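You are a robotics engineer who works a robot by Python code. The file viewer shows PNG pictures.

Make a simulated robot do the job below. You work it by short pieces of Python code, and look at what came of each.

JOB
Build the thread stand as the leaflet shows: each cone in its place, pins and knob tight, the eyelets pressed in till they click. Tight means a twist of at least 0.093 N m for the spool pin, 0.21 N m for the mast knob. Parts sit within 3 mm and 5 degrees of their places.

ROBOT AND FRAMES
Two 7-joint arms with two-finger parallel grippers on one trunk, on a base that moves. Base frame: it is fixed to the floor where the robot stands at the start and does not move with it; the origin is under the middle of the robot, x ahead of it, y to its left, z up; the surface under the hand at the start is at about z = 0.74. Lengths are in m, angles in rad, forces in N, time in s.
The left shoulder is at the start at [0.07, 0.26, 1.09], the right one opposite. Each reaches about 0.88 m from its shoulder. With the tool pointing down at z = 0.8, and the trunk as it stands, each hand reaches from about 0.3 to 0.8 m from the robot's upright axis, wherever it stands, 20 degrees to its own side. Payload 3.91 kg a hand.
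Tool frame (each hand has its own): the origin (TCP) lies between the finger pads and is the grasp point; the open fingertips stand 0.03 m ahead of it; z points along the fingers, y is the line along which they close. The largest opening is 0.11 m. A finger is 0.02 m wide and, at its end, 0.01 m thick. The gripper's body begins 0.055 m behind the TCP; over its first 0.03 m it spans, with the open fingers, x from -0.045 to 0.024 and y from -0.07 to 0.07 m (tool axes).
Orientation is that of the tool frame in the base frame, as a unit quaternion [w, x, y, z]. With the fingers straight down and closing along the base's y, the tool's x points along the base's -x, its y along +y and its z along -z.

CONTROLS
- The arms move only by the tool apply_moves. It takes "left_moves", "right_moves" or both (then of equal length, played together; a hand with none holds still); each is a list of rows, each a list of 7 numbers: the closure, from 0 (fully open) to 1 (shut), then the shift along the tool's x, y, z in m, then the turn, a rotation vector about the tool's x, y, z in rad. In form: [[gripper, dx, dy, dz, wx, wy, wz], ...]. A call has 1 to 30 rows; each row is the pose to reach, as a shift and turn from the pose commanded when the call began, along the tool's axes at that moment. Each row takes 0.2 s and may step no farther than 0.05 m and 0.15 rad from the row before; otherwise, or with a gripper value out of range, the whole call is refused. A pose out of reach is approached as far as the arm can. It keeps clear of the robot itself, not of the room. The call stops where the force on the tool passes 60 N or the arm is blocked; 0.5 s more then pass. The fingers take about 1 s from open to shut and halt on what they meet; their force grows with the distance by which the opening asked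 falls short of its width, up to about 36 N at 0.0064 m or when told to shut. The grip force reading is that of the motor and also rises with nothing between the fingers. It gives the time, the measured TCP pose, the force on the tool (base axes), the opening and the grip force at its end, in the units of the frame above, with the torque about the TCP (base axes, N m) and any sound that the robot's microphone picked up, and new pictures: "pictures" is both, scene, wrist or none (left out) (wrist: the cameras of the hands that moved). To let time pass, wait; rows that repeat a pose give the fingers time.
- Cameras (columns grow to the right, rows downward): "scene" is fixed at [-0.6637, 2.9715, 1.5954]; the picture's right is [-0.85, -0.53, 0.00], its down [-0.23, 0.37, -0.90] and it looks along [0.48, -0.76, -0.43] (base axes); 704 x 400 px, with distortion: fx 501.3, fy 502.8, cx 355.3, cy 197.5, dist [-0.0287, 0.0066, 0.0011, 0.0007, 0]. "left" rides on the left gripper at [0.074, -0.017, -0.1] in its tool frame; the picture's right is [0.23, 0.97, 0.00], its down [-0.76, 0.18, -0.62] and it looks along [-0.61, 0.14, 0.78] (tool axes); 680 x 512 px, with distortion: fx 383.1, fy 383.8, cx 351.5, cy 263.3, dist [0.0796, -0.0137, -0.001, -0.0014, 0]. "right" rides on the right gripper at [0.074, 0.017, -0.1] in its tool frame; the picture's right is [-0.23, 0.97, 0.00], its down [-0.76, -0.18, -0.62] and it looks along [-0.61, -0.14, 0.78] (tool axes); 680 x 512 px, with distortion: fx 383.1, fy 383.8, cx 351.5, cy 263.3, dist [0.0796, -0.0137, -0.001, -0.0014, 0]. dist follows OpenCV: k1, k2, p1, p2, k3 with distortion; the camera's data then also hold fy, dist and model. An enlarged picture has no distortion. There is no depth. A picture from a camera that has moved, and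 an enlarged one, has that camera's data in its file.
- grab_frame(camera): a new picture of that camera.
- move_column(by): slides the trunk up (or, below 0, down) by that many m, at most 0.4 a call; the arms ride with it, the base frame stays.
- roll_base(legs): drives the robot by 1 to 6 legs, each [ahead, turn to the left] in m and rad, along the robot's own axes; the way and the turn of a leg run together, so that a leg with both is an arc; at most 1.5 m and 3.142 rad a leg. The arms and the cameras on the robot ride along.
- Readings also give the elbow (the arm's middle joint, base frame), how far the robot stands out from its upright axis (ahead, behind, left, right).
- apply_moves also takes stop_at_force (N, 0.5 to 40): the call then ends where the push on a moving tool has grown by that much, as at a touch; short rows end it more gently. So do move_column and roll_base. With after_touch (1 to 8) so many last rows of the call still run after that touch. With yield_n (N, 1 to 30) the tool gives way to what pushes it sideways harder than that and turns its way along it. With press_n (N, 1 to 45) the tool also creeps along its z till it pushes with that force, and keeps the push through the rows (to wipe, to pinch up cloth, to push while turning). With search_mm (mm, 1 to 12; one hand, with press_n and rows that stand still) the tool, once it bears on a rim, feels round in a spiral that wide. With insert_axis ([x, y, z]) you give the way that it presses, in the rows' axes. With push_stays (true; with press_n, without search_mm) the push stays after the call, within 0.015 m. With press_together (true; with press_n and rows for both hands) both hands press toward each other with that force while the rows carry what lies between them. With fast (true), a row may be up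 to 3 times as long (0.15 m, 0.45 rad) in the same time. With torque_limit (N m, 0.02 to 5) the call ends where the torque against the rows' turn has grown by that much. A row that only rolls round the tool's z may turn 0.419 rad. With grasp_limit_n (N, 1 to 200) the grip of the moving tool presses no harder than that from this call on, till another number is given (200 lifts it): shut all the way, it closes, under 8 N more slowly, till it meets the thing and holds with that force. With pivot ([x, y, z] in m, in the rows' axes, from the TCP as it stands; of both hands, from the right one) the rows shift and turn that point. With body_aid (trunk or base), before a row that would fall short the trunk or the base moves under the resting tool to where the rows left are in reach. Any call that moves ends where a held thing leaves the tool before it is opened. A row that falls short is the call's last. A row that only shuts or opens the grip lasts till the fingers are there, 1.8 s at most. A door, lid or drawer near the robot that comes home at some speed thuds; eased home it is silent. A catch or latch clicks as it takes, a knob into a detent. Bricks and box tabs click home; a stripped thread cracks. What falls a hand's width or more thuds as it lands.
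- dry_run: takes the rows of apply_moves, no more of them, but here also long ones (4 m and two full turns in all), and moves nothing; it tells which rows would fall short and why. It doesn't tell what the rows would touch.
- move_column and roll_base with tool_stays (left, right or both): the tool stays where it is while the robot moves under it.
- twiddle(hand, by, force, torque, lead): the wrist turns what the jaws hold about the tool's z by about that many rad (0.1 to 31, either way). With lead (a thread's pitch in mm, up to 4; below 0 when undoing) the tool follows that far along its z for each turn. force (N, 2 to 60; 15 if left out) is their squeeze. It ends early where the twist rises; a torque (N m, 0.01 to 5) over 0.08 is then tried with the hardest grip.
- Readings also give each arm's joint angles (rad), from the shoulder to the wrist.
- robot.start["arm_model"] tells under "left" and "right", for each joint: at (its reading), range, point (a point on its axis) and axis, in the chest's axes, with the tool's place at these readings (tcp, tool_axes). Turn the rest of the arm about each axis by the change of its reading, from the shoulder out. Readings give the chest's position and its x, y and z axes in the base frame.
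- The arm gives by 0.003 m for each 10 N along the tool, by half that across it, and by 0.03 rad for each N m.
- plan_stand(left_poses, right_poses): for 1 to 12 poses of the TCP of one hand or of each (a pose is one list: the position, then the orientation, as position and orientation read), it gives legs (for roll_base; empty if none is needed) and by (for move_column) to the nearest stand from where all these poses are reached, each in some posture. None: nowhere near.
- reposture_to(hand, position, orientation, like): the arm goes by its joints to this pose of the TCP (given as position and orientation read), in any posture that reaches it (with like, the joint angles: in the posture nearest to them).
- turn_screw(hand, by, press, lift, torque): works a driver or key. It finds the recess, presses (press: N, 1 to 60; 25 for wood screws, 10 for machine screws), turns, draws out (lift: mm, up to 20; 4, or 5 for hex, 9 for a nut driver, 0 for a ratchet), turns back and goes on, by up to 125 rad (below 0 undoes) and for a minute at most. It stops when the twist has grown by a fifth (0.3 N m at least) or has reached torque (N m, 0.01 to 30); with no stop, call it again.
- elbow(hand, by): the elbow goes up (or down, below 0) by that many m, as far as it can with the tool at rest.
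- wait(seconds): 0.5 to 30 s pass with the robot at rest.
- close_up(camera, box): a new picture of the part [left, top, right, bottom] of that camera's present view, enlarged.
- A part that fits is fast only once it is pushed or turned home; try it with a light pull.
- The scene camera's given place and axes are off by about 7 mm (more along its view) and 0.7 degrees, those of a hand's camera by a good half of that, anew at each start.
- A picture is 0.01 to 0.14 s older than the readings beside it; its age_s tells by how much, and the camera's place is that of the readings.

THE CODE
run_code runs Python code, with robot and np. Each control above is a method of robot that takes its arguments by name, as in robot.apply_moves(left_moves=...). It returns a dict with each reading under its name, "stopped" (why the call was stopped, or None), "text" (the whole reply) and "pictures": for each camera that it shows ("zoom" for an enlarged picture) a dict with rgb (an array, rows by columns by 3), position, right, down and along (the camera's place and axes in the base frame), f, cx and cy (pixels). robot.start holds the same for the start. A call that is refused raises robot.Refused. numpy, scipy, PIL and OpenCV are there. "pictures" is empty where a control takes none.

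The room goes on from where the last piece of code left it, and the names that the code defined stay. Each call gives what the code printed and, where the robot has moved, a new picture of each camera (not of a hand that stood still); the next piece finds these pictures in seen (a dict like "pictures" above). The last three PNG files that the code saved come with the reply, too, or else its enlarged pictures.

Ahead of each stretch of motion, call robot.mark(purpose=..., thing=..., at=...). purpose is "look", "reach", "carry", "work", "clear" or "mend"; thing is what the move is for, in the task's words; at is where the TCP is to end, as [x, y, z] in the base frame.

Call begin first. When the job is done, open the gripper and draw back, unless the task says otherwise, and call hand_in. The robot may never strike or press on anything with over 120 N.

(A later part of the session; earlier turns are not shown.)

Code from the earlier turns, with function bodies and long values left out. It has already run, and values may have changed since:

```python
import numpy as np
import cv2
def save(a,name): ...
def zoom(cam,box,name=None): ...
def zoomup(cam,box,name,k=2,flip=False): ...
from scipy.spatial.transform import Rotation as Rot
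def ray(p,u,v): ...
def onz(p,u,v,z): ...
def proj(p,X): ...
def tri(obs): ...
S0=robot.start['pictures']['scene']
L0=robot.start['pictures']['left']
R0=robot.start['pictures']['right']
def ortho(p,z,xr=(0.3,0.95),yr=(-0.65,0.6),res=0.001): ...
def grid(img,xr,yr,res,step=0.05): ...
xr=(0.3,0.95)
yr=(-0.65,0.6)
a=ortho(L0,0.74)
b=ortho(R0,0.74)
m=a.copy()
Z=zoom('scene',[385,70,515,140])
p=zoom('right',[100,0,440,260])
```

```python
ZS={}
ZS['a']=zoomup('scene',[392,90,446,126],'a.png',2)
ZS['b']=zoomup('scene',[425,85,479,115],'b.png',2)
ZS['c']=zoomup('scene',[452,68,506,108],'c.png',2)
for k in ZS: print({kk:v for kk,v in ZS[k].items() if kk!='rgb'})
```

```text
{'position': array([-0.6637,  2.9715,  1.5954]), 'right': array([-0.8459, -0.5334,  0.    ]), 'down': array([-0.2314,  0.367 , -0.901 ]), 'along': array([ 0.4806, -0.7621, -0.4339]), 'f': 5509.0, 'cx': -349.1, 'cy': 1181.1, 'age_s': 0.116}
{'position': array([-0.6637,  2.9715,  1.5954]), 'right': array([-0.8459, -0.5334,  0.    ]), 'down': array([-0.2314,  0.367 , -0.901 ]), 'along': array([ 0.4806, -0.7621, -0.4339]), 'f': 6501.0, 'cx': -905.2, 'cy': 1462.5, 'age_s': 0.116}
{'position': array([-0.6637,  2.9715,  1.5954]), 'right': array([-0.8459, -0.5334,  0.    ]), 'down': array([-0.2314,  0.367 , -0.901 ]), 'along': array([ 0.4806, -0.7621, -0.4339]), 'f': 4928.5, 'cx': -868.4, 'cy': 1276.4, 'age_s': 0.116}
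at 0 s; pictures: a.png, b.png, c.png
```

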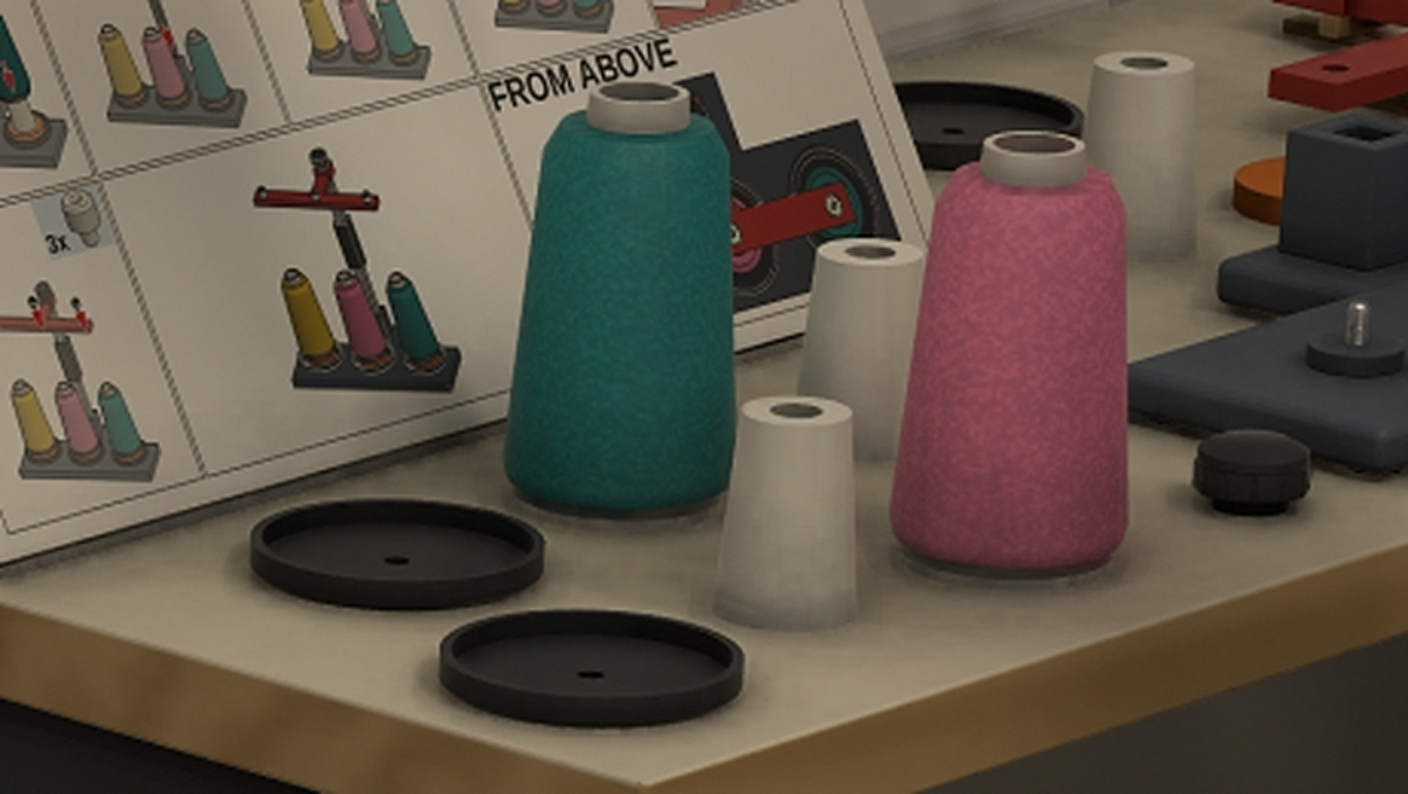

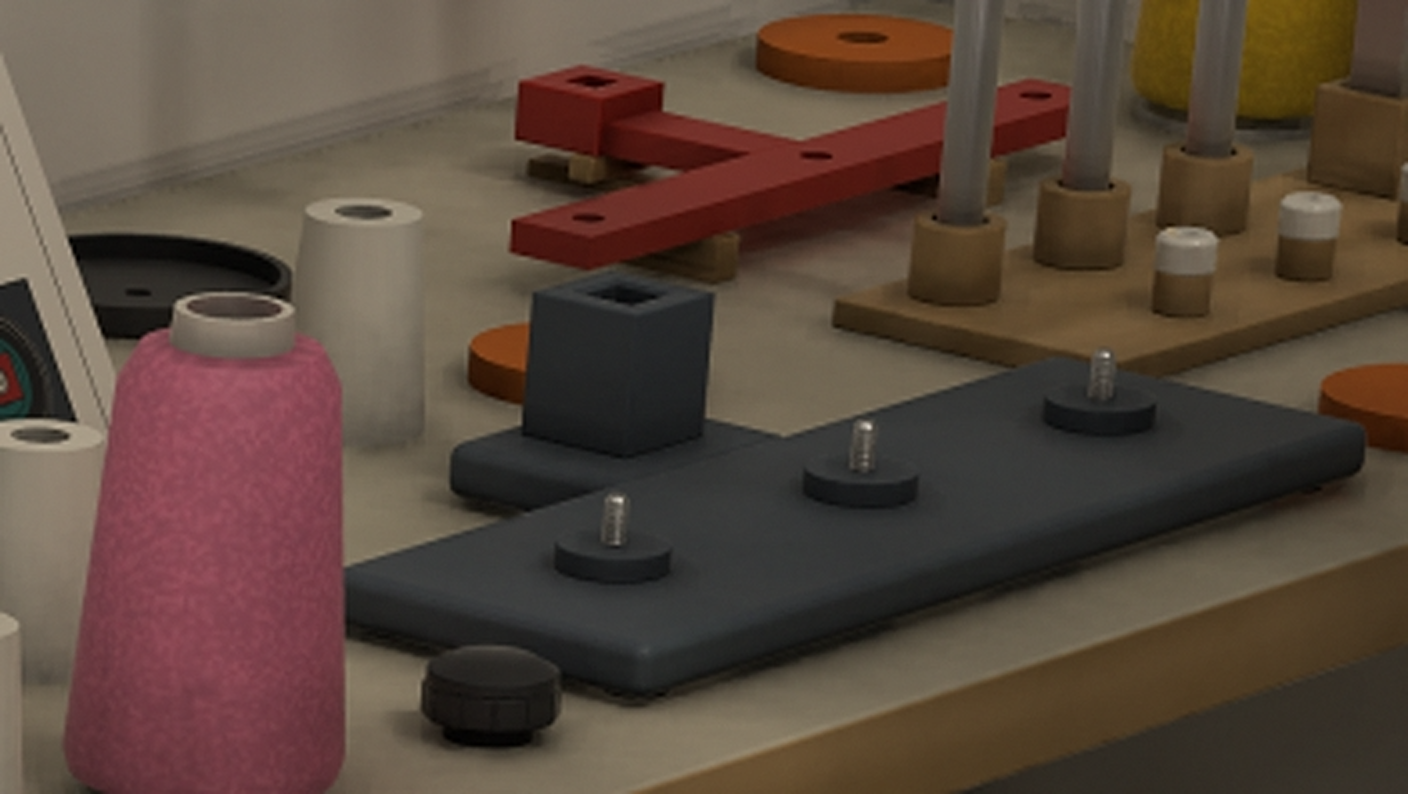

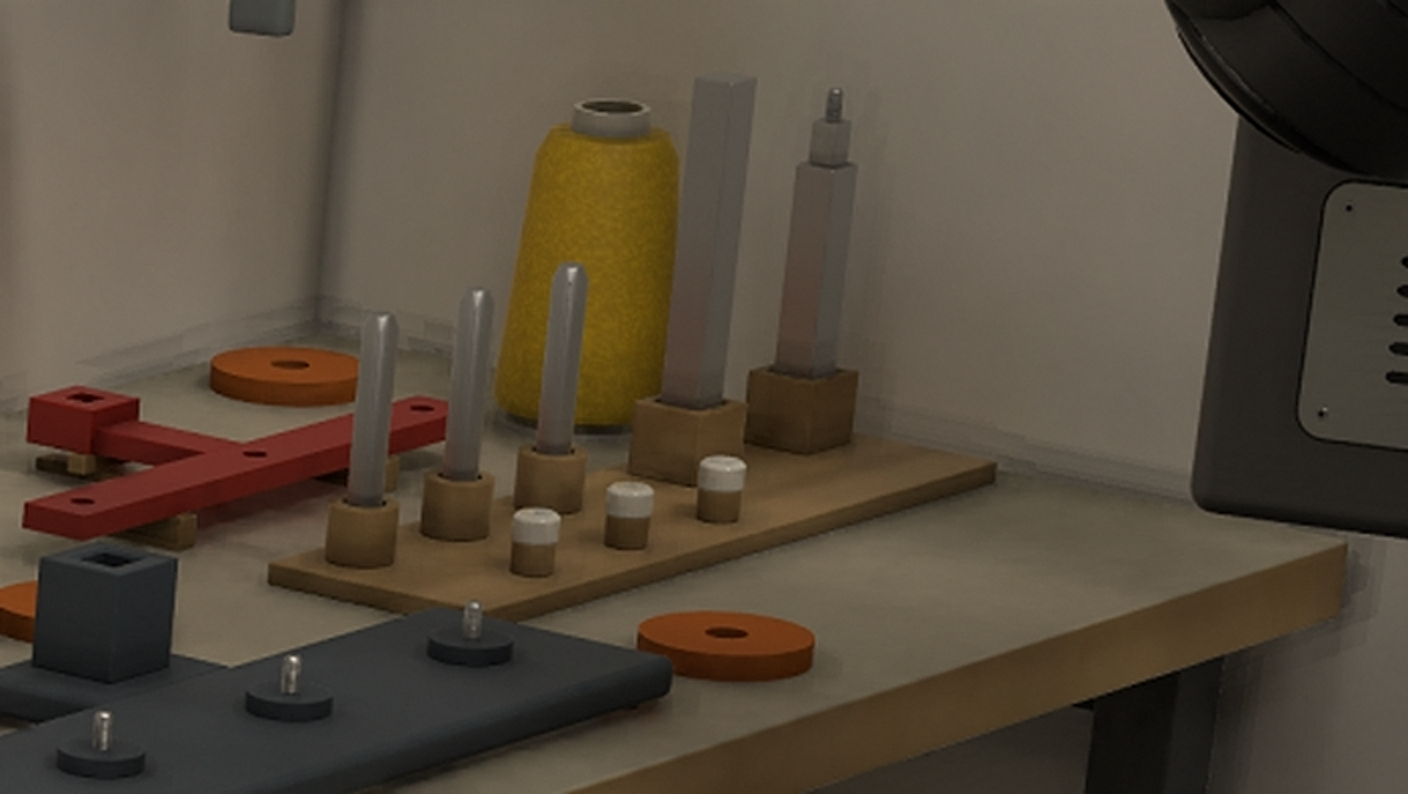

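```python
from scipy.optimize import least_squares
def q2R(q): return Rot.from_quat([q[1],q[2],q[3],q[0]])
def R2q(R): q=R.as_quat(); return [float(q[3]),float(q[0]),float(q[1]),float(q[2])]
def camM(p): 
    M=np.stack([p['right'],p['down'],p['along']],1); return Rot.from_matrix(M).as_matrix()
CAL={'left':np.zeros(6),'right':np.zeros(6),'scene':np.zeros(6)}   # dc, w in the camera's own axes
def fix(p,cal=None):
    c=(cal or CAL)[p['cam']]; M=camM(p); q=dict(p)
    M2=M@Rot.from_rotvec(c[3:]).as_matrix()
    q['position']=np.array(p['position'])+M@c[:3]; q['right'],q['down'],q['along']=M2.T; return q
S0['cam']='scene';L0['cam']='left';R0['cam']='right'
for k in ZS: ZS[k]['cam']='scene'
def zoom(cam,box,name=None):
    r=robot.close_up(camera=cam,box=[int(round(b)) for b in box]); p=r['pictures']['zoom']; p['cam']=cam
    if name: save(p['rgb'],name)
    return p
OBS=[]
def add(p,name,u,v,k=1,sig=1.0):
    u=(u+.5)/k-.5; v=(v+.5)/k-.5
    o,d=ray(p,u,v); M=camM(p)
    OBS.append(dict(cam=p['cam'],name=name,o=o,M=M,d=M.T@d,sig=sig/p['f']))
for n,u,v in [('T1',397,560),('T2',590,675),('T3',953,131),('H1',797,410),('H2',870,251),('H3',1144,62),('teal',640,91),('pink',1034,144),('A1',1335,68)]: add(ZS['a'],n,u,v,2)
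for n,u,v in [('A1',589,217),('A2',816,155),('A3',1035,95),('Asq',591,81),('P2',862,37),('S1',616,494),('S2',865,419),('S3',1104,349),('sock',623,295),('knob',492,662)]: add(ZS['b'],n,u,v,2)
for n,u,v in [('N1',381,315),('N2',477,291),('N3',570,266),('yel',612,106),('M1',725,80),('M2',835,89),('P3',726,632),('E1',536,514),('E2',630,488),('E3',722,462)]: add(ZS['c'],n,u,v,2)
for n,u,v in [('T1',434,135),('T2',536,57),('H1',467,26),('H2',261,49),('teal',358,137)]: add(L0,n,u,v)
for n,u,v in [('A3',158,146),('A2',287,150),('A1',412,151),('Asq',294,233),('P1',518,71),('P2',126,244),('H3',658,110),('T3',494,220),('N1',357,43),('N2',250,40),('N3',139,34)]: add(R0,n,u,v)
PTS={}
SAMEZ=[['T1','T2','T3'],['H1','H2','H3'],['teal','pink','yel'],['A1','A2','A3'],['P1','P2','P3'],['N1','N2','N3'],['S1','S2','S3'],['E1','E2','E3']]
ZPRI={'T1':(0.743,0.003)}
XPRI={}
def BA(verbose=True):
    names=sorted({o['name'] for o in OBS})
    cnt={n:len({tuple(np.round(o['o'],3)) for o in OBS if o['name']==n}) for n in names}
    ok={n for n in names if cnt[n]>1}
    for g in SAMEZ:
        if ok&set(g): ok|=set(g)&set(names)
    names=[n for n in names if n in ok or n in ZPRI or n in XPRI]; idx={n:i for i,n in enumerate(names)}
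    obs=[o for o in OBS if o['name'] in idx]
    for n in names:
        if n not in PTS:
            o=[o for o in obs if o['name']==n][-1]; d=o['M']@o['d']; PTS[n]=o['o']+d*(0.78-o['o'][2])/d[2]
    cams=['left','right','scene']
    O=np.array([o['o'] for o in obs]); M=np.array([o['M'] for o in obs]); D=np.array([o['d'] for o in obs]); sg=np.array([o['sig'] for o in obs])
    ci=np.array([cams.index(o['cam']) for o in obs]); pi=np.array([idx[o['name']] for o in obs])
    ps=np.array([[.004]*3+[.006]*3,[.004]*3+[.006]*3,[.007,.007,.015]+[.012]*3])
    def res(x,only=False):
        c=x[:18].reshape(3,6); P=x[18:].reshape(-1,3)
        X=np.einsum('nji,nj->ni',M,P[pi]-O)-c[ci,:3]
        X=Rot.from_rotvec(-c[ci,3:]).apply(X)
        e=X[:,:2]/X[:,2:]-D[:,:2]/D[:,2:]
        if only: return e*X[:,2:]
        s=np.hypot(sg,0.00015/np.abs(X[:,2]))
        r=[(e/s[:,None]).ravel(),(c/ps).ravel()]
        for g in SAMEZ:
            z=np.array([P[idx[n],2] for n in g if n in idx])
            if len(z)>1: r.append((z-z.mean())/0.0002)
        r.append([(P[idx[n],2]-v[0])/v[1] for n,v in ZPRI.items() if n in idx])
        for n,v in XPRI.items():
            if n in idx: r.append((P[idx[n]]-v[0])/v[1])
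        return np.concatenate(r)
    x0=np.concatenate([CAL[c] for c in cams]+[PTS[n] for n in names])
    s=least_squares(res,x0,x_scale=0.001,loss='soft_l1',f_scale=2.0)
    for i,c in enumerate(cams): CAL[c]=s.x[6*i:6*i+6]
    for n in names: PTS[n]=s.x[18+3*idx[n]:21+3*idx[n]]
    sd=np.sqrt(np.diag(np.linalg.pinv(s.jac.T@s.jac)))
    e=res(s.x,True)*1000
    if verbose:
        for i,c in enumerate(cams): print(c,CAL[c],'+-',sd[6*i:6*i+6])
        for n in names:
            if verbose is True or n in verbose: print(n,PTS[n],'+-',sd[18+3*idx[n]:21+3*idx[n]],' '.join('%s%.2f'%(o['cam'][0],np.hypot(*ee)) for o,ee in zip(obs,e) if o['name']==n))
BA()
```

```text
left [-0.001   0.0002 -0.0004 -0.0016 -0.0001 -0.0013] +- [0.0033 0.003  0.0031 0.0052 0.0053 0.0046]
right [ 0.0007 -0.0002 -0.0003  0.0015 -0.      0.0015] +- [0.0035 0.0031 0.0028 0.0053 0.0051 0.0038]
scene [-0.0004  0.0021  0.0012  0.0031 -0.0028 -0.0042] +- [0.0064 0.006  0.0139 0.0022 0.0023 0.0042]
A1 [ 0.6273 -0.2365  0.7617] +- [0.0034 0.0038 0.0024] s0.16 s0.12 r0.46
A2 [ 0.6036 -0.3341  0.7617] +- [0.0035 0.004  0.0024] s0.20 r0.41
A3 [ 0.5793 -0.4314  0.7617] +- [0.0036 0.0044 0.0024] s0.06 r0.12
Asq [ 0.6764 -0.3521  0.7687] +- [0.0036 0.0041 0.0025] s0.08 r0.22
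H1 [0.5459 0.3249 0.7956] +- [0.0031 0.0035 0.0023] s0.15 l0.31
H2 [0.6003 0.1632 0.7955] +- [0.0032 0.0035 0.0023] s0.10 l0.10
H3 [ 0.6253 -0.0811  0.7955] +- [0.0033 0.0037 0.0023] s0.02 r0.04
N1 [ 0.534  -0.2612  0.8329] +- [0.0033 0.0036 0.0025] s0.43 r0.24
N2 [ 0.5205 -0.3143  0.8329] +- [0.0033 0.0038 0.0025] s0.14 r0.03
N3 [ 0.5068 -0.3673  0.8329] +- [0.0034 0.004  0.0025] s0.30 r0.05
P1 [ 0.5925 -0.1533  0.7495] +- [0.0035 0.0038 0.0028] r0.00
P2 [ 0.6644 -0.5207  0.7495] +- [0.0039 0.0054 0.0028] s0.05 r0.13
P3 [ 0.3919 -0.2312  0.7495] +- [0.0037 0.0074 0.0028] s0.00
T1 [0.6512 0.3472 0.7431] +- [0.0034 0.0036 0.0023] s0.18 l0.71
T2 [0.5593 0.415  0.7431] +- [0.0033 0.0037 0.0023] s0.06 l0.15
T3 [ 0.7235 -0.1674  0.7431] +- [0.0035 0.0038 0.0023] s0.16 r0.46
pink [0.5161 0.2486 0.8555] +- [0.0034 0.005  0.0023] s0.00
teal [0.6309 0.2539 0.8555] +- [0.0032 0.0034 0.0023] s0.02 l0.05
yel [ 0.5538 -0.5288  0.8555] +- [0.0047 0.0093 0.0023] s0.00
at 0 s; pictures: none, as the robot has not moved
```

```python
from scipy.spatial.transform import Slerp
RD=q2R([0,0,1,0])
def Y(deg,tilt=None): return Rot.from_euler('z',deg,degrees=True)*RD
def yaw_of(R): v=R.apply([0,1,0]); return np.degrees(np.arctan2(-v[0],v[1]))
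def G(w): return float(np.clip(1-w/0.11,0,1))
ST=dict(robot.start)
CMD={h:[np.array(ST[h+'_position']),q2R(ST[h+'_orientation']),0.0] for h in('left','right')}
def meas(h): return np.array(ST[h+'_position']),q2R(ST[h+'_orientation'])
def upd(r):
    for k,v in r.items():
        if k!='pictures': ST[k]=v
    for c,p in r.get('pictures',{}).items(): p['cam']=c
    return r
def show(h,r=None):
    p,R=meas(h); z=R.apply([0,0,1])
    print(h,'t=%.1f'%ST['time'],'p',p,'yaw %.2f'%yaw_of(R),'zax',z[:2],'cmd-p',(CMD[h][0]-p)*1000,'F',ST[h+'_wrist_force'],'M',ST[h+'_moment'],'w',ST[h+'_gripper_width'],'gf',ST[h+'_grip_force'],'stopped',ST.get('stopped'))
    if r is not None:
        for l in r['text'].split('\n'):
            if not any(l.startswith(s) for s in('time','left_','right_','trunk travel','robot x','stands out','chest')): print('   ',l)
def plan(h,wps,v=0.044,w=0.13,rad=0.04,vend=0.012,acc=0.016,start=None):
    """wps: (pos, Rot or None, grip or None). Dense rounded path, sampled into rows of absolute poses."""
    p0,R0_,g0=start or CMD[h]
    P=[np.array(p0,float)];Rs=[R0_];gs=[g0]
    for wp in wps:
        P.append(np.array(wp[0],float)); Rs.append(wp[1] if len(wp)>1 and wp[1] is not None else Rs[-1]); gs.append(wp[2] if len(wp)>2 and wp[2] is not None else gs[-1])
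    n=len(P)-1; L=[np.linalg.norm(P[i+1]-P[i]) for i in range(n)]
    ts=np.linspace(0,n,400*n+1); X=np.array([np.interp(ts,range(n+1),[p[k] for p in P]) for k in range(3)]).T
    for i in range(1,n):
        if min(L[i-1],L[i])<1e-6: continue
        r=min(rad,0.45*L[i-1],0.45*L[i]); a=r/L[i-1]; b=r/L[i]
        A=P[i]+(P[i-1]-P[i])*a; B=P[i]+(P[i+1]-P[i])*b
        m=(ts>i-a)&(ts<i+b); s=np.where(ts[m]<i,0.5*(ts[m]-(i-a))/a,0.5+0.5*(ts[m]-i)/b)[:,None]
        X[m]=(1-s)**2*A+2*s*(1-s)*P[i]+s*s*B
    RR=Slerp(range(n+1),Rot.concatenate(Rs))(ts); gg=np.interp(ts,range(n+1),gs)
    ds=np.linalg.norm(np.diff(X,axis=0),axis=1); da=(RR[:-1].inv()*RR[1:]).magnitude()
    dl=np.maximum(ds,da*v/w)+1e-9; s=np.concatenate([[0],np.cumsum(dl)]); sm=(s[1:]+s[:-1])/2
    vv=np.minimum(v,np.minimum(np.sqrt(min(v,0.014)**2+2*acc*sm),np.sqrt(min(v,vend)**2*0.25+2*acc*0.6*(s[-1]-sm))))
    T=np.concatenate([[0],np.cumsum(dl/vv)]); N=max(1,int(np.ceil(T[-1])))
    tt=np.interp(np.arange(1,N+1)*T[-1]/N,T,ts)
    Xs=np.array([np.interp(tt,ts,X[:,k]) for k in range(3)]).T
    Rr=Slerp(range(n+1),Rot.concatenate(Rs))(np.clip(tt,0,n))
    return [(Xs[i],Rr[i],float(np.interp(tt[i],range(n+1),gs))) for i in range(N)]
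def rows(h,poses):
    p0,R0_,_=CMD[h]
    return [[float(g)]+[float(a) for a in R0_.inv().apply(p-p0)]+[float(a) for a in (R0_.inv()*R).as_rotvec()] for p,R,g in poses]
def run(pl,quiet=False,**kw):
    n=max(len(v) for v in pl.values()); pl={h:list(v)+[v[-1]]*(n-len(v)) for h,v in pl.items()}
    for i in range(0,n,30):
        r=upd(robot.apply_moves(**{h+'_moves':rows(h,v[i:i+30]) for h,v in pl.items()},**kw))
        for h,v in pl.items():
            e=v[i:i+30][-1]; CMD[h]=[np.array(e[0]),e[1],e[2]]
            p,R=meas(h)
            if r['stopped'] or 'press_n' in kw or 'yield_n' in kw or np.linalg.norm(p-e[0])>0.005: CMD[h]=[p,R,e[2]]
        if r['stopped']: break
    if not quiet:
        for h in pl: show(h,r if h==list(pl)[-1] else None)
    return r
def go(h,wps,pk={},**kw): return run({h:plan(h,wps,**pk)},**kw)
def dry(h,wps):
    r=robot.dry_run(**{h+'_moves':rows(h,[(np.array(p),R,0) for p,R in wps])}); print(h,wps[-1][0],round(yaw_of(wps[-1][1])),r['text']); return r
def mark(purpose,thing,at): robot.mark(purpose=purpose,thing=thing,at=[float(a) for a in at])
def F(p): return fix(p)
pl=zoom('scene',[368,57,430,118])
BL=tri([(F(pl),272,381),(F(L0),463,216)]); BR=onz(F(L0),97,38,0.742); print(BL,BR)
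# top-left corner: in the vertical plane through BL across the bottom edge
e=(BR-BL[0]); e[2]=0; e/=np.linalg.norm(e); o,d=ray(F(pl),160,69); TL=o+d*((BL[0]-o)@e)/(d@e); print('TL',TL,'e',e, 'lean',np.degrees(np.arctan2(np.linalg.norm((TL-BL[0])[:2]),(TL-BL[0])[2])))
for n,u,v in [('S1',616,494),('S2',865,419),('S3',1104,349),('sock',623,295),('corner',640,700)]:
    print(n,[onz(F(ZS['b']),u/2,v/2,z)[:2] for z in(0.74,0.77,0.775,0.79)])
dry('left',[([0.559,0.415,0.772],Y(-14))])
dry('left',[([0.651,0.347,0.772],Y(35))])
dry('right',[([0.7235,-0.167,0.772],Y(-14))])
dry('right',[([0.664,-0.52,0.772],Y(-14))])
dry('right',[([0.554,-0.529,0.84],Y(-14))])
dry('left',[([0.45,-0.16,0.95],Y(-14))])
dry('right',[([0.49,0.04,0.95],Y(-14))])
dry('right',[([0.39,-0.23,0.772],Y(-14))])
```

```text
(array([0.7378, 0.4188, 0.7461]), [0.0007, 0.0007]) [0.6416 0.0071 0.742 ]
TL [0.882  0.3851 1.0076] e [-0.2276 -0.9738  0.    ] lean 29.511524053277235
S1 [array([ 0.5416, -0.0571]), array([0.4992, 0.0494]), array([0.4921, 0.0672]), array([0.471 , 0.1205])]
S2 [array([ 0.517 , -0.1602]), array([ 0.4755, -0.0501]), array([ 0.4686, -0.0317]), array([0.4478, 0.0234])]
S3 [array([ 0.4917, -0.2613]), array([ 0.4511, -0.1476]), array([ 0.4443, -0.1287]), array([ 0.424 , -0.0718])]
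sock [array([ 0.6194, -0.2458]), array([ 0.5743, -0.1326]), array([ 0.5668, -0.1138]), array([ 0.5442, -0.0572])]
corner [array([0.463 , 0.1143]), array([0.4234, 0.2148]), array([0.4168, 0.2316]), array([0.397 , 0.2818])]
left [0.559, 0.415, 0.772] -14 every row is in reach
left [0.651, 0.347, 0.772] 35 every row is in reach
right [0.7235, -0.167, 0.772] -14 right hand would fall short: row 1 (row 1: joint 3 at its end (1 is at the shoulder); short by 0.022 m and 0.017 rad; another posture of the arm reaches the last pose; with body_aid the robot looks for a place from which the rows are in reach)
right [0.664, -0.52, 0.772] -14 right hand would fall short: row 1 (row 1: joint 3 at its end (1 is at the shoulder); short by 0.008 m and 0.0 rad; another posture of the arm reaches the last pose; with body_aid the robot looks for a place from which the rows are in reach)
right [0.554, -0.529, 0.84] -14 every row is in reach
left [0.45, -0.16, 0.95] -14 left hand would fall short: row 1 (row 1: the arm would meet the robot's body; short by 0.027 m and 0.017 rad; no clear posture reaches the last pose from here; it does with the tool turned by [-0.262, 0.07, 0.0] rad about the base axes; with body_aid the robot looks for a place from which the rows are in reach)
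right [0.49, 0.04, 0.95] -14 right hand would fall short: row 1 (row 1: joint 5, 7 at its end (1 is at the shoulder); short by 0.173 m and 0.14 rad; another posture of the arm reaches the last pose; with body_aid the robot looks for a place from which the rows are in reach)
right [0.39, -0.23, 0.772] -14 right hand would fall short: row 1 (row 1: joint 5, 7 at its end (1 is at the shoulder); short by 0.135 m and 0.14 rad; another posture of the arm reaches the last pose; with body_aid the robot looks for a place from which the rows are in reach)
at 0 s; pictures: scene, 023_zoom.png
```

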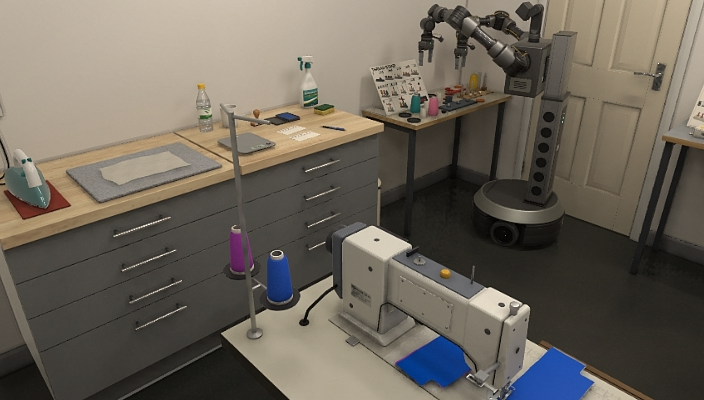

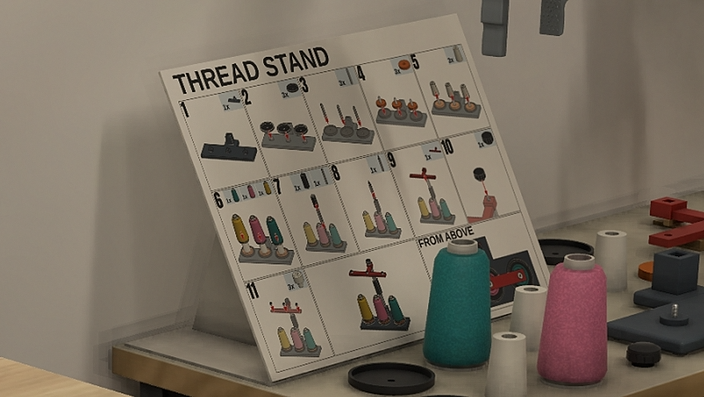

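```python
AM=robot.start['arm_model']
def FK(h,q,full=False):
    m=AM[h]; R=np.eye(3); t=np.zeros(3); ax=[];pt=[]
    for i in range(7):
        a=np.array(m['axis'][i]); a=a/np.linalg.norm(a); p=np.array(m['point'][i])
        ax.append(R@a); pt.append(R@p+t)
        th=q[i]-m['at'][i]; K=np.array([[0,-a[2],a[1]],[a[2],0,-a[0]],[-a[1],a[0],0]]); Ri=np.eye(3)+np.sin(th)*K+(1-np.cos(th))*K@K
        t=R@(p-Ri@p)+t; R=R@Ri
    P=R@np.array(m['tcp'])+t; RT=R@np.array(m['tool_axes']).T
    return (P,RT,np.array(ax),np.array(pt)) if full else (P,RT)
def IK(h,p,R,q0,margin=0.02,it=60):
    lo,hi=np.array(AM[h]['range']).T; lo=lo+margin; hi=hi-margin; q=np.clip(np.array(q0,float),lo,hi); Rm=R.as_matrix()
    for _ in range(it):
        P,RT,ax,pt=FK(h,q,True); e=np.concatenate([p-P,0.3*Rot.from_matrix(Rm@RT.T).as_rotvec()])
        if np.linalg.norm(e)<2e-4: return q,0.
        J=np.vstack([np.cross(ax,P-pt).T,0.3*ax.T]); fr=np.ones(7,bool)
        for k in range(3):
            Jf=J*fr; dq=Jf.T@np.linalg.solve(Jf@Jf.T+1e-4*np.eye(6),e)
            bad=((q<=lo+1e-9)&(dq<0))|((q>=hi-1e-9)&(dq>0))
            if not bad.any(): break
            fr&=~bad
        dq*=min(1,0.3/max(np.abs(dq).max(),1e-9)); q=np.clip(q+dq,lo,hi)
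    return q,np.linalg.norm(e)
rng=np.random.default_rng(0)
def sols(h,p,R,n=25):
    lo,hi=np.array(AM[h]['range']).T; out=[]
    for _ in range(n):
        q,e=IK(h,p,R,rng.uniform(lo,hi))
        if e==0: out.append(q)
    return out
for up in (0,0.15,0.3):
  for p in ([0.45,-0.14,0.8],[0.45,-0.14,0.95]):
    print(up,p)
    for q in sorted(sols('right',np.array(p)-[0,0,1.0916+up],Y(-14),16),key=lambda q:q[2]): print('  ',np.round(q,2),'elbow',np.round(FK('right',q,True)[3][3],2))
```

```text
0 [0.45, -0.14, 0.8]
   [ 1.61  0.38 -1.73  2.   -1.43 -0.02 -2.85] elbow [ 0.43 -0.37  0.01]
   [ 1.6   0.38 -1.72  2.   -1.44 -0.03 -2.85] elbow [ 0.43 -0.37  0.01]
0 [0.45, -0.14, 0.95]
0.15 [0.45, -0.14, 0.8]
0.15 [0.45, -0.14, 0.95]
   [ 1.95  0.23 -2.26  2.04 -0.88  0.08 -2.77] elbow [ 0.42 -0.32  0.12]
0.3 [0.45, -0.14, 0.8]
   [ 1.1   0.23 -2.03  1.31 -0.91 -0.31  2.9 ] elbow [ 0.4  -0.32 -0.18]
   [ 0.71  0.28 -1.2   1.21 -1.26 -0.77  2.46] elbow [ 0.32 -0.34 -0.27]
   [ 0.2  -0.13 -0.41  1.31  0.91 -1.53 -0.25] elbow [ 0.17 -0.2  -0.36]
   [ 0.16 -0.07 -0.37  1.39  0.39 -1.56  0.23] elbow [ 0.16 -0.22 -0.37]
   [ 0.15 -0.06 -0.35  1.4   0.27 -1.56  0.33] elbow [ 0.16 -0.23 -0.37]
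   [ 0.35  0.06 -0.32  1.21 -1.27 -1.4   1.8 ] elbow [ 0.23 -0.27 -0.35]
   [ 0.18 -0.03 -0.22  1.38 -0.51 -1.56  0.97] elbow [ 0.17 -0.24 -0.37]
   [ 0.29 -0.38 -0.01  1.17  1.36 -1.2  -0.97] elbow [ 0.2  -0.12 -0.33]
0.3 [0.45, -0.14, 0.95]
   [ 1.69  0.08 -2.55  1.81 -0.6  -0.08 -2.84] elbow [ 0.45 -0.27  0.02]
at 0 s; pictures: none, as the robot has not moved
```

```python
def manifold(h,p,R,q0,n=45,st=0.09):
    q,e=IK(h,p,R,q0,margin=-3,it=80)
    if e>0: return np.zeros((0,7))
    out=[q]; Rm=R.as_matrix()
    for sgn in(1,-1):
        qq=q.copy(); prev=None
        for i in range(n):
            P,RT,ax,pt=FK(h,qq,True); e=np.concatenate([p-P,0.3*Rot.from_matrix(Rm@RT.T).as_rotvec()])
            J=np.vstack([np.cross(ax,P-pt).T,0.3*ax.T]); U,S_,Vt=np.linalg.svd(J); nv=Vt[-1]
            if prev is None: nv=nv*sgn*np.sign(nv[0])
            elif nv@prev<0: nv=-nv
            prev=nv; qq=qq+st*nv+np.linalg.pinv(J)@e; out.append(qq.copy())
    return np.array(out)
def best(h,p,R,up=0.,base=(0,0,0),q0=None,no7=False):
    Rb=Rot.from_euler('z',base[2],degrees=True); pp=Rb.inv().apply(np.array(p)-[base[0],base[1],1.0916+up])
    Q=manifold(h,pp,Rb.inv()*R,q0 if q0 is not None else [1.2,0.4,-1.5,1.4,-1.2,-0.3,2.3])
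    if len(Q)==0: return -9,None
    lo,hi=np.array(AM[h]['range']).T; m=np.minimum(Q-lo,hi-Q)
    if no7: m=m[:,:6]
    i=m.min(1).argmax(); return m[i].min(),Q[i]
TG={'left':[('T2',[.559,.415,.772],-14),('T1',[.651,.347,.772],35),('S1',[.495,.06,.8],-14),('S1h',[.495,.06,.98],-14),('S2',[.47,-.04,.8],-14),('S2h',[.47,-.04,.98],-14),('S3',[.447,-.137,.85],-45),('S3h',[.447,-.137,.98],-45),('knob',[.48,.17,.775],-14),('top',[.54,-.06,1.08],-30)],
'right':[('T3',[.7235,-.167,.772],0),('P2',[.664,-.52,.772],-14),('P3',[.39,-.23,.772],20),('N',[.52,-.31,.9],-14),('S3',[.447,-.137,.8],0),('S3h',[.447,-.137,.98],0),('S2',[.47,-.04,.8],0),('S1',[.495,.06,.85],30),('S1h',[.495,.06,.98],30),('top',[.54,-.06,1.08],0)]}
for base in[(0,0,0)]:
  for h in TG:
    print(h,base,[t[0] for t in TG[h]])
    for up in(0,0.1,0.17,0.24,0.32):
        print(up,np.round([best(h,p,Y(y),up,base)[0] for n,p,y in TG[h]],2),np.round([best(h,p,Y(y),up,base,no7=True)[0] for n,p,y in TG[h]],2))
```

```text
left (0, 0, 0) ['T2', 'T1', 'S1', 'S1h', 'S2', 'S2h', 'S3', 'S3h', 'knob', 'top']
0 [0.36 0.24 0.14 0.12 0.05 0.03 0.03 0.04 0.21 0.07] [0.36 0.34 0.43 0.45 0.26 0.29 0.03 0.04 0.41 0.07]
0.1 [0.44 0.35 0.23 0.1  0.16 0.01 0.02 0.04 0.33 0.15] [0.44 0.42 0.42 0.46 0.25 0.28 0.02 0.04 0.42 0.15]
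0.17 [0.53 0.3  0.33 0.13 0.25 0.05 0.01 0.03 0.44 0.17] [0.53 0.3  0.44 0.44 0.25 0.27 0.01 0.03 0.46 0.17]
0.24 [ 0.62 -9.    0.43  0.19  0.23  0.11 -0.01  0.02  0.52  0.17] [ 0.62 -9.    0.43  0.43  0.23  0.25 -0.01  0.02  0.52  0.17]
0.32 [ 0.1  -9.    0.4   0.29  0.18  0.22 -0.24 -0.    0.6   0.16] [ 0.1  -9.    0.4   0.43  0.18  0.25 -0.24 -0.    0.6   0.16]
right (0, 0, 0) ['T3', 'P2', 'P3', 'N', 'S3', 'S3h', 'S2', 'S1', 'S1h', 'top']
0 [-0.28 -0.11  0.14  0.1  -0.18 -0.2  -0.16  0.22  0.21  0.16] [-0.28 -0.11  0.23  0.3   0.42  0.45  0.43  0.22  0.21  0.35]
0.1 [-9.   -0.34  0.31  0.14 -0.03 -0.23 -0.02  0.2   0.22  0.07] [-9.   -0.34  0.41  0.35  0.42  0.43  0.42  0.2   0.22  0.41]
0.17 [-9.   -9.    0.46  0.21  0.11 -0.19  0.11  0.19  0.21  0.05] [-9.   -9.    0.46  0.41  0.44  0.43  0.42  0.19  0.21  0.41]
0.24 [-9.   -9.    0.54  0.3   0.29 -0.1   0.28  0.16  0.2   0.06] [-9.   -9.    0.54  0.44  0.47  0.41  0.4   0.16  0.2   0.41]
0.32 [-9.   -9.    0.64  0.44  0.5   0.04  0.39  0.13  0.18  0.12] [-9.   -9.    0.64  0.51  0.56  0.44  0.39  0.13  0.18  0.43]
at 0 s; pictures: none, as the robot has not moved
```

```python
print('corner',onz(F(ZS['c']),160,150,0.74),onz(F(R0),58,277,0.74))
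print('table front right',onz(F(ZS['c']),672,272,0.74))
print('table front left',onz(F(ZS['a']),320,392,0.74))
print('back edge',onz(F(R0),300,277,0.74),onz(F(R0),520,277,0.74))
W1=zoomup('scene',[400,90,640,260],'a.png',2)
W2=zoomup('scene',[470,0,620,110],'b.png',2)
```

```text
corner [ 0.7096 -0.6667  0.74  ] [ 0.6921 -0.6202  0.74  ]
table front right [ 0.2632 -0.5029  0.74  ]
table front left [0.5099 0.4849 0.74  ]
back edge [ 0.7509 -0.3738  0.74  ] [ 0.8061 -0.1401  0.74  ]
at 0 s; pictures: a.png, b.png
```

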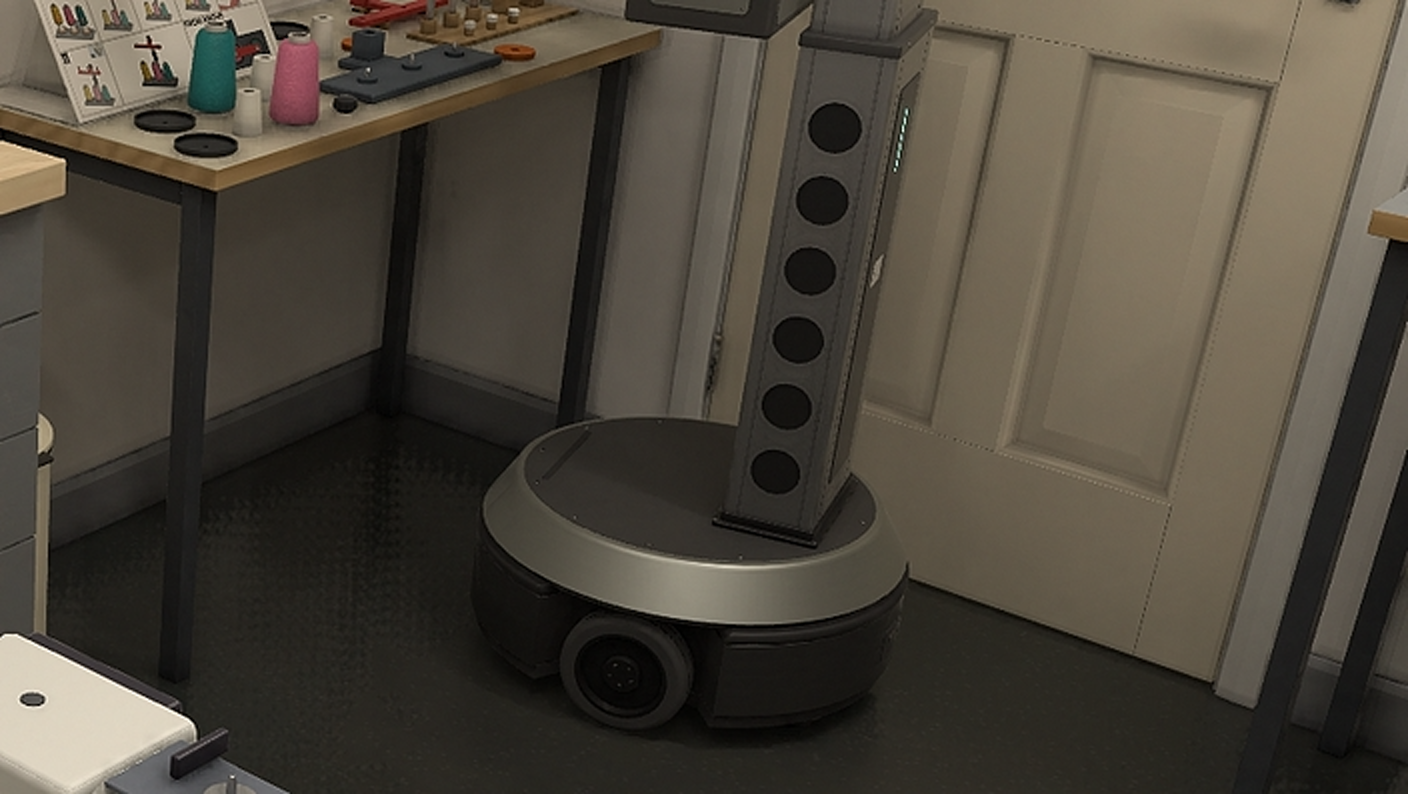

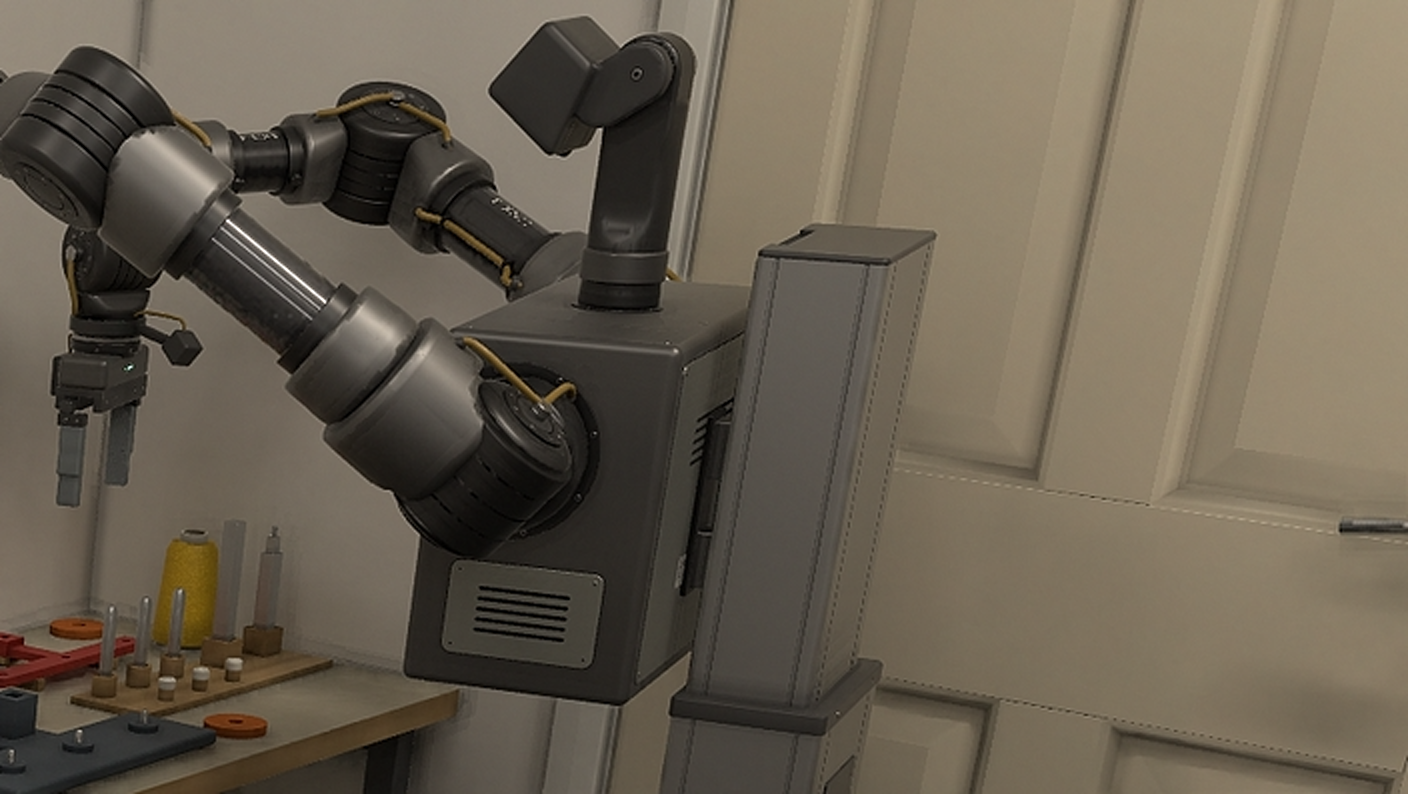

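```python
TH=np.radians(-13.7); eD=np.array([np.cos(TH),np.sin(TH),0]); eL=np.array([-np.sin(TH),np.cos(TH),0]); eZ=np.array([0,0,1.])
def dl(p): return np.array([np.dot(p,eD),np.dot(p,eL),p[2]])
for n,u,v in [('door',910,580),('door',1215,683),('skirtR',420,414),('skirtR',520,448),('skirtB',60,547),('skirtB',340,424),('frame',1215,694)]:
    print(n,dl(onz(F(W1),u/2,v/2,0)))
for n in PTS: print(n,dl(PTS[n]))
print('elbow',dl(np.array(ST['right_elbow'])))
p=zoom('right',[0,180,200,380]); save(p['rgb'][::-1,::-1].copy(),'a.png')
# wall corner line in the right camera
for u,v in [(58,277),(0,336),(30,305)]:
    o,d=ray(F(R0),u,v); print(dl(o),dl(d), dl(o+d*(0.83-dl(o)[0])/dl(d)[0]), dl(o+d*(0.85-dl(o)[0])/dl(d)[0]))
for u,v in [(88,600),(143,10)]:
    o,d=ray(F(W2),u/2,v/2); print(dl(o+d*(0.83-dl(o)[0])/dl(d)[0]), dl(o+d*(0.85-dl(o)[0])/dl(d)[0]))
```

```text
door [-0.1386 -0.4519  0.    ]
door [-0.5682 -0.4593  0.    ]
skirtR [ 0.7328 -0.4388  0.    ]
skirtR [ 0.5326 -0.4414  0.    ]
skirtB [0.8088 0.3863 0.    ]
skirtB [ 0.8017 -0.3034  0.    ]
frame [-0.5795 -0.4279  0.    ]
A1 [ 0.6655 -0.0812  0.7617]
A2 [ 0.6655 -0.1816  0.7617]
A3 [ 0.665  -0.2819  0.7617]
Asq [ 0.7406 -0.1819  0.7687]
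H1 [0.4534 0.445  0.7956]
H2 [0.5446 0.3007 0.7955]
H3 [0.6267 0.0693 0.7955]
N1 [ 0.5807 -0.1273  0.8329]
N2 [ 0.5801 -0.1821  0.8329]
N3 [ 0.5794 -0.2368  0.8329]
P1 [ 0.6119 -0.0086  0.7495]
P2 [ 0.7688 -0.3486  0.7495]
P3 [ 0.4355 -0.1318  0.7495]
T1 [0.5505 0.4915 0.7431]
T2 [0.4451 0.5356 0.7431]
T3 [0.7426 0.0087 0.7431]
pink [0.4425 0.3637 0.8555]
teal [0.5528 0.3961 0.8555]
yel [ 0.6633 -0.3826  0.8555]
elbow [ 0.473  -0.317   1.2342]
[ 0.5438 -0.1308  1.0617] [ 0.5262 -0.588  -0.6143] [ 0.83   -0.4506  0.7275] [ 0.85   -0.473   0.7042]
[ 0.5438 -0.1308  1.0617] [ 0.5749 -0.6451 -0.5034] [ 0.83   -0.4519  0.811 ] [ 0.85   -0.4744  0.7935]
[ 0.5438 -0.1308  1.0617] [ 0.5513 -0.6184 -0.5601] [ 0.83   -0.4518  0.7708] [ 0.85   -0.4743  0.7505]
[ 0.83   -0.4519  0.7485] [ 0.85   -0.4811  0.7407]
[ 0.83   -0.4529  1.3324] [ 0.85   -0.4821  1.33  ]
at 0 s; pictures: a.png
```

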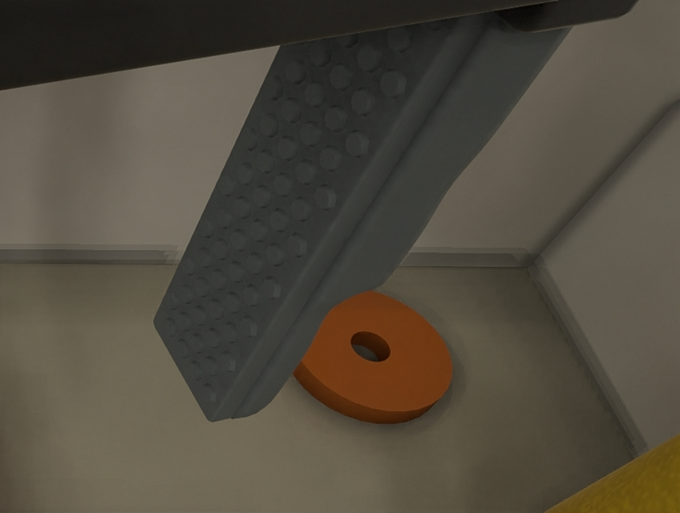

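```python
WL=-0.447; WD=0.825
def W(d,l,z): return d*eD+l*eL+z*eZ
def TY(a,tilt=0,az=0):
    """yaw a (deg) relative to the table; the tool then leans by tilt so that it points toward table azimuth az"""
    u=np.cos(np.radians(az))*eD+np.sin(np.radians(az))*eL
    return Rot.from_rotvec(np.radians(tilt)*np.cross(-eZ,u))*Y(a+np.degrees(TH))
def body(h,q,chest,Rb):
    P,RT,ax,pt=FK(h,q,True); s=1 if h=='right' else -1
    pts=[(pt[1],.08),((pt[1]+pt[3])/2,.06),(pt[3],.082),((pt[3]+pt[5])/2,.055),(pt[4],.055),(pt[5],.058),(P+RT@[0.074,0.017*s,-0.1],.022)]
    for x in(-.045,.024):
        for y in(-.07,.07):
            for z in(-.055,-.1): pts.append((P+RT@[x,y,z],0.))
    X=np.array([a for a,b in pts])@Rb.T+chest
    return X,np.array([b for a,b in pts])
def wallc(h,q,chest,Rb=np.eye(3)):
    X,r=body(h,q,chest,Rb); return min((X@eL-r-WL).min(),(WD-X@eD-r).min())
def opts(h,p,R,up=0.,base=(0,0,0),seeds=([1.2,0.4,-1.5,1.4,-1.2,-0.3,2.3],)):
    Rb=Rot.from_euler('z',base[2],degrees=True); ch=np.array([base[0],base[1],1.0916+up]); pp=Rb.inv().apply(np.array(p)-ch)
    Q=np.vstack([manifold(h,pp,Rb.inv()*R,s,n=50,st=0.1) for s in seeds])
    if len(Q)==0: return Q,[],[]
    Q[:,6]=(Q[:,6]+np.pi)%(2*np.pi)-np.pi
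    lo,hi=np.array(AM[h]['range']).T; m=np.minimum(Q-lo,hi-Q).min(1); k=m>0
    Q=Q[k]; m=m[k]
    return Q,m,np.array([wallc(h,q,ch,Rb.as_matrix()) for q in Q])
def rep(h,n,p,R,up,base):
    Q,m,c=opts(h,p,R,up,base)
    if len(Q)==0: return '%s --'%n
    s=np.minimum(m/0.15,c/0.025); i=s.argmax(); return '%s %.2f/%.0f'%(n,m[i],c[i]*1000)
TR=[('T3',W(.7426,.009,.772),TY(30)),('P1',W(.612,-.009,.772),TY(45)),('P2',W(.769,-.349,.772),TY(0)),('P3',W(.4355,-.132,.772),TY(45)),('N3',W(.58,-.237,.85),TY(45)),('N3h',W(.58,-.237,.93),TY(45)),('E3',W(.53,-.237,.79),TY(0)),('M2',W(.577,-.36,.87),TY(0)),('M2h',W(.577,-.36,.95),TY(0)),('M2t',W(.577,-.36,.87),TY(0,25,-40)),('yel',W(.663,-.383,.85),TY(-90)),('yelt',W(.663,-.383,.85),TY(-45,30,-45)),('S1',W(.465,.176,.85),TY(45)),('S1h',W(.465,.176,1.0),TY(45)),('top',W(.54,.075,1.08),TY(90)),('top0',W(.54,.075,1.08),TY(0))]
import time; t0=time.time()
for base in[(0,0,0),(0.08,0,0)]:
    for up in(-0.08,0,0.15,0.3):
        print(base,up,' | '.join(rep('right',n,p,R,up,base) for n,p,R in TR))
print(time.time()-t0)
```

```text
(0, 0, 0) -0.08 T3 -- | P1 0.36/131 | P2 -- | P3 0.15/55 | N3 0.04/-27 | N3h 0.02/-18 | E3 0.02/-45 | M2 0.05/-114 | M2h 0.00/-95 | M2t 0.06/-108 | yel 0.02/-61 | yelt 0.04/-71 | S1 0.22/131 | S1h 0.17/131 | top 0.22/131 | top0 0.14/131
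(0, 0, 0) 0 T3 -- | P1 0.41/131 | P2 -- | P3 0.23/44 | N3 0.04/-26 | N3h 0.04/-27 | E3 0.03/-37 | M2 0.01/-117 | M2h 0.05/-114 | M2t 0.06/-107 | yel 0.03/-67 | yelt 0.01/-65 | S1 0.22/131 | S1h 0.21/131 | top 0.36/131 | top0 0.11/131
(0, 0, 0) 0.15 T3 -- | P1 0.46/131 | P2 -- | P3 0.35/48 | N3 0.04/-5 | N3h 0.04/-19 | E3 0.05/-10 | M2 0.06/-102 | M2h 0.03/-114 | M2t 0.02/-81 | yel 0.04/-48 | yelt 0.37/6 | S1 0.19/131 | S1h 0.22/131 | top 0.43/131 | top0 0.17/131
(0, 0, 0) 0.3 T3 -- | P1 -- | P2 -- | P3 0.49/109 | N3 0.34/96 | N3h 0.06/11 | E3 0.54/92 | M2 0.29/17 | M2h 0.02/-80 | M2t 0.54/34 | yel 0.06/6 | yelt 0.30/7 | S1 0.14/131 | S1h 0.19/131 | top 0.43/131 | top0 0.13/131
(0.08, 0, 0) -0.08 T3 0.05/9 | P1 0.41/131 | P2 0.06/-18 | P3 -- | N3 0.01/-54 | N3h 0.06/-55 | E3 -- | M2 0.02/-150 | M2h -- | M2t -- | yel 0.04/-113 | yelt 0.05/-105 | S1 0.09/150 | S1h 0.19/150 | top 0.34/150 | top0 0.22/150
(0.08, 0, 0) 0 T3 0.05/9 | P1 0.41/131 | P2 0.04/-12 | P3 -- | N3 0.06/-56 | N3h 0.01/-54 | E3 -- | M2 0.04/-155 | M2h 0.02/-150 | M2t 0.01/-129 | yel 0.03/-115 | yelt 0.07/-103 | S1 0.10/150 | S1h 0.12/150 | top 0.47/150 | top0 0.29/150
(0.08, 0, 0) 0.15 T3 0.19/9 | P1 0.45/131 | P2 0.27/-2 | P3 0.32/56 | N3 0.05/-32 | N3h 0.06/-48 | E3 0.03/-28 | M2 0.06/-138 | M2h 0.05/-152 | M2t 0.07/-109 | yel 0.01/-92 | yelt 0.00/-70 | S1 0.21/150 | S1h 0.10/150 | top 0.48/150 | top0 0.36/150
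(0.08, 0, 0) 0.3 T3 -- | P1 0.55/132 | P2 -- | P3 0.48/110 | N3 0.07/8 | N3h 0.06/-16 | E3 0.43/103 | M2 0.04/-85 | M2h 0.01/-114 | M2t 0.59/34 | yel 0.39/6 | yelt 0.31/7 | S1 0.21/150 | S1h 0.21/150 | top 0.44/150 | top0 0.31/150
6.68176794052124
at 0 s; pictures: none, as the robot has not moved
```

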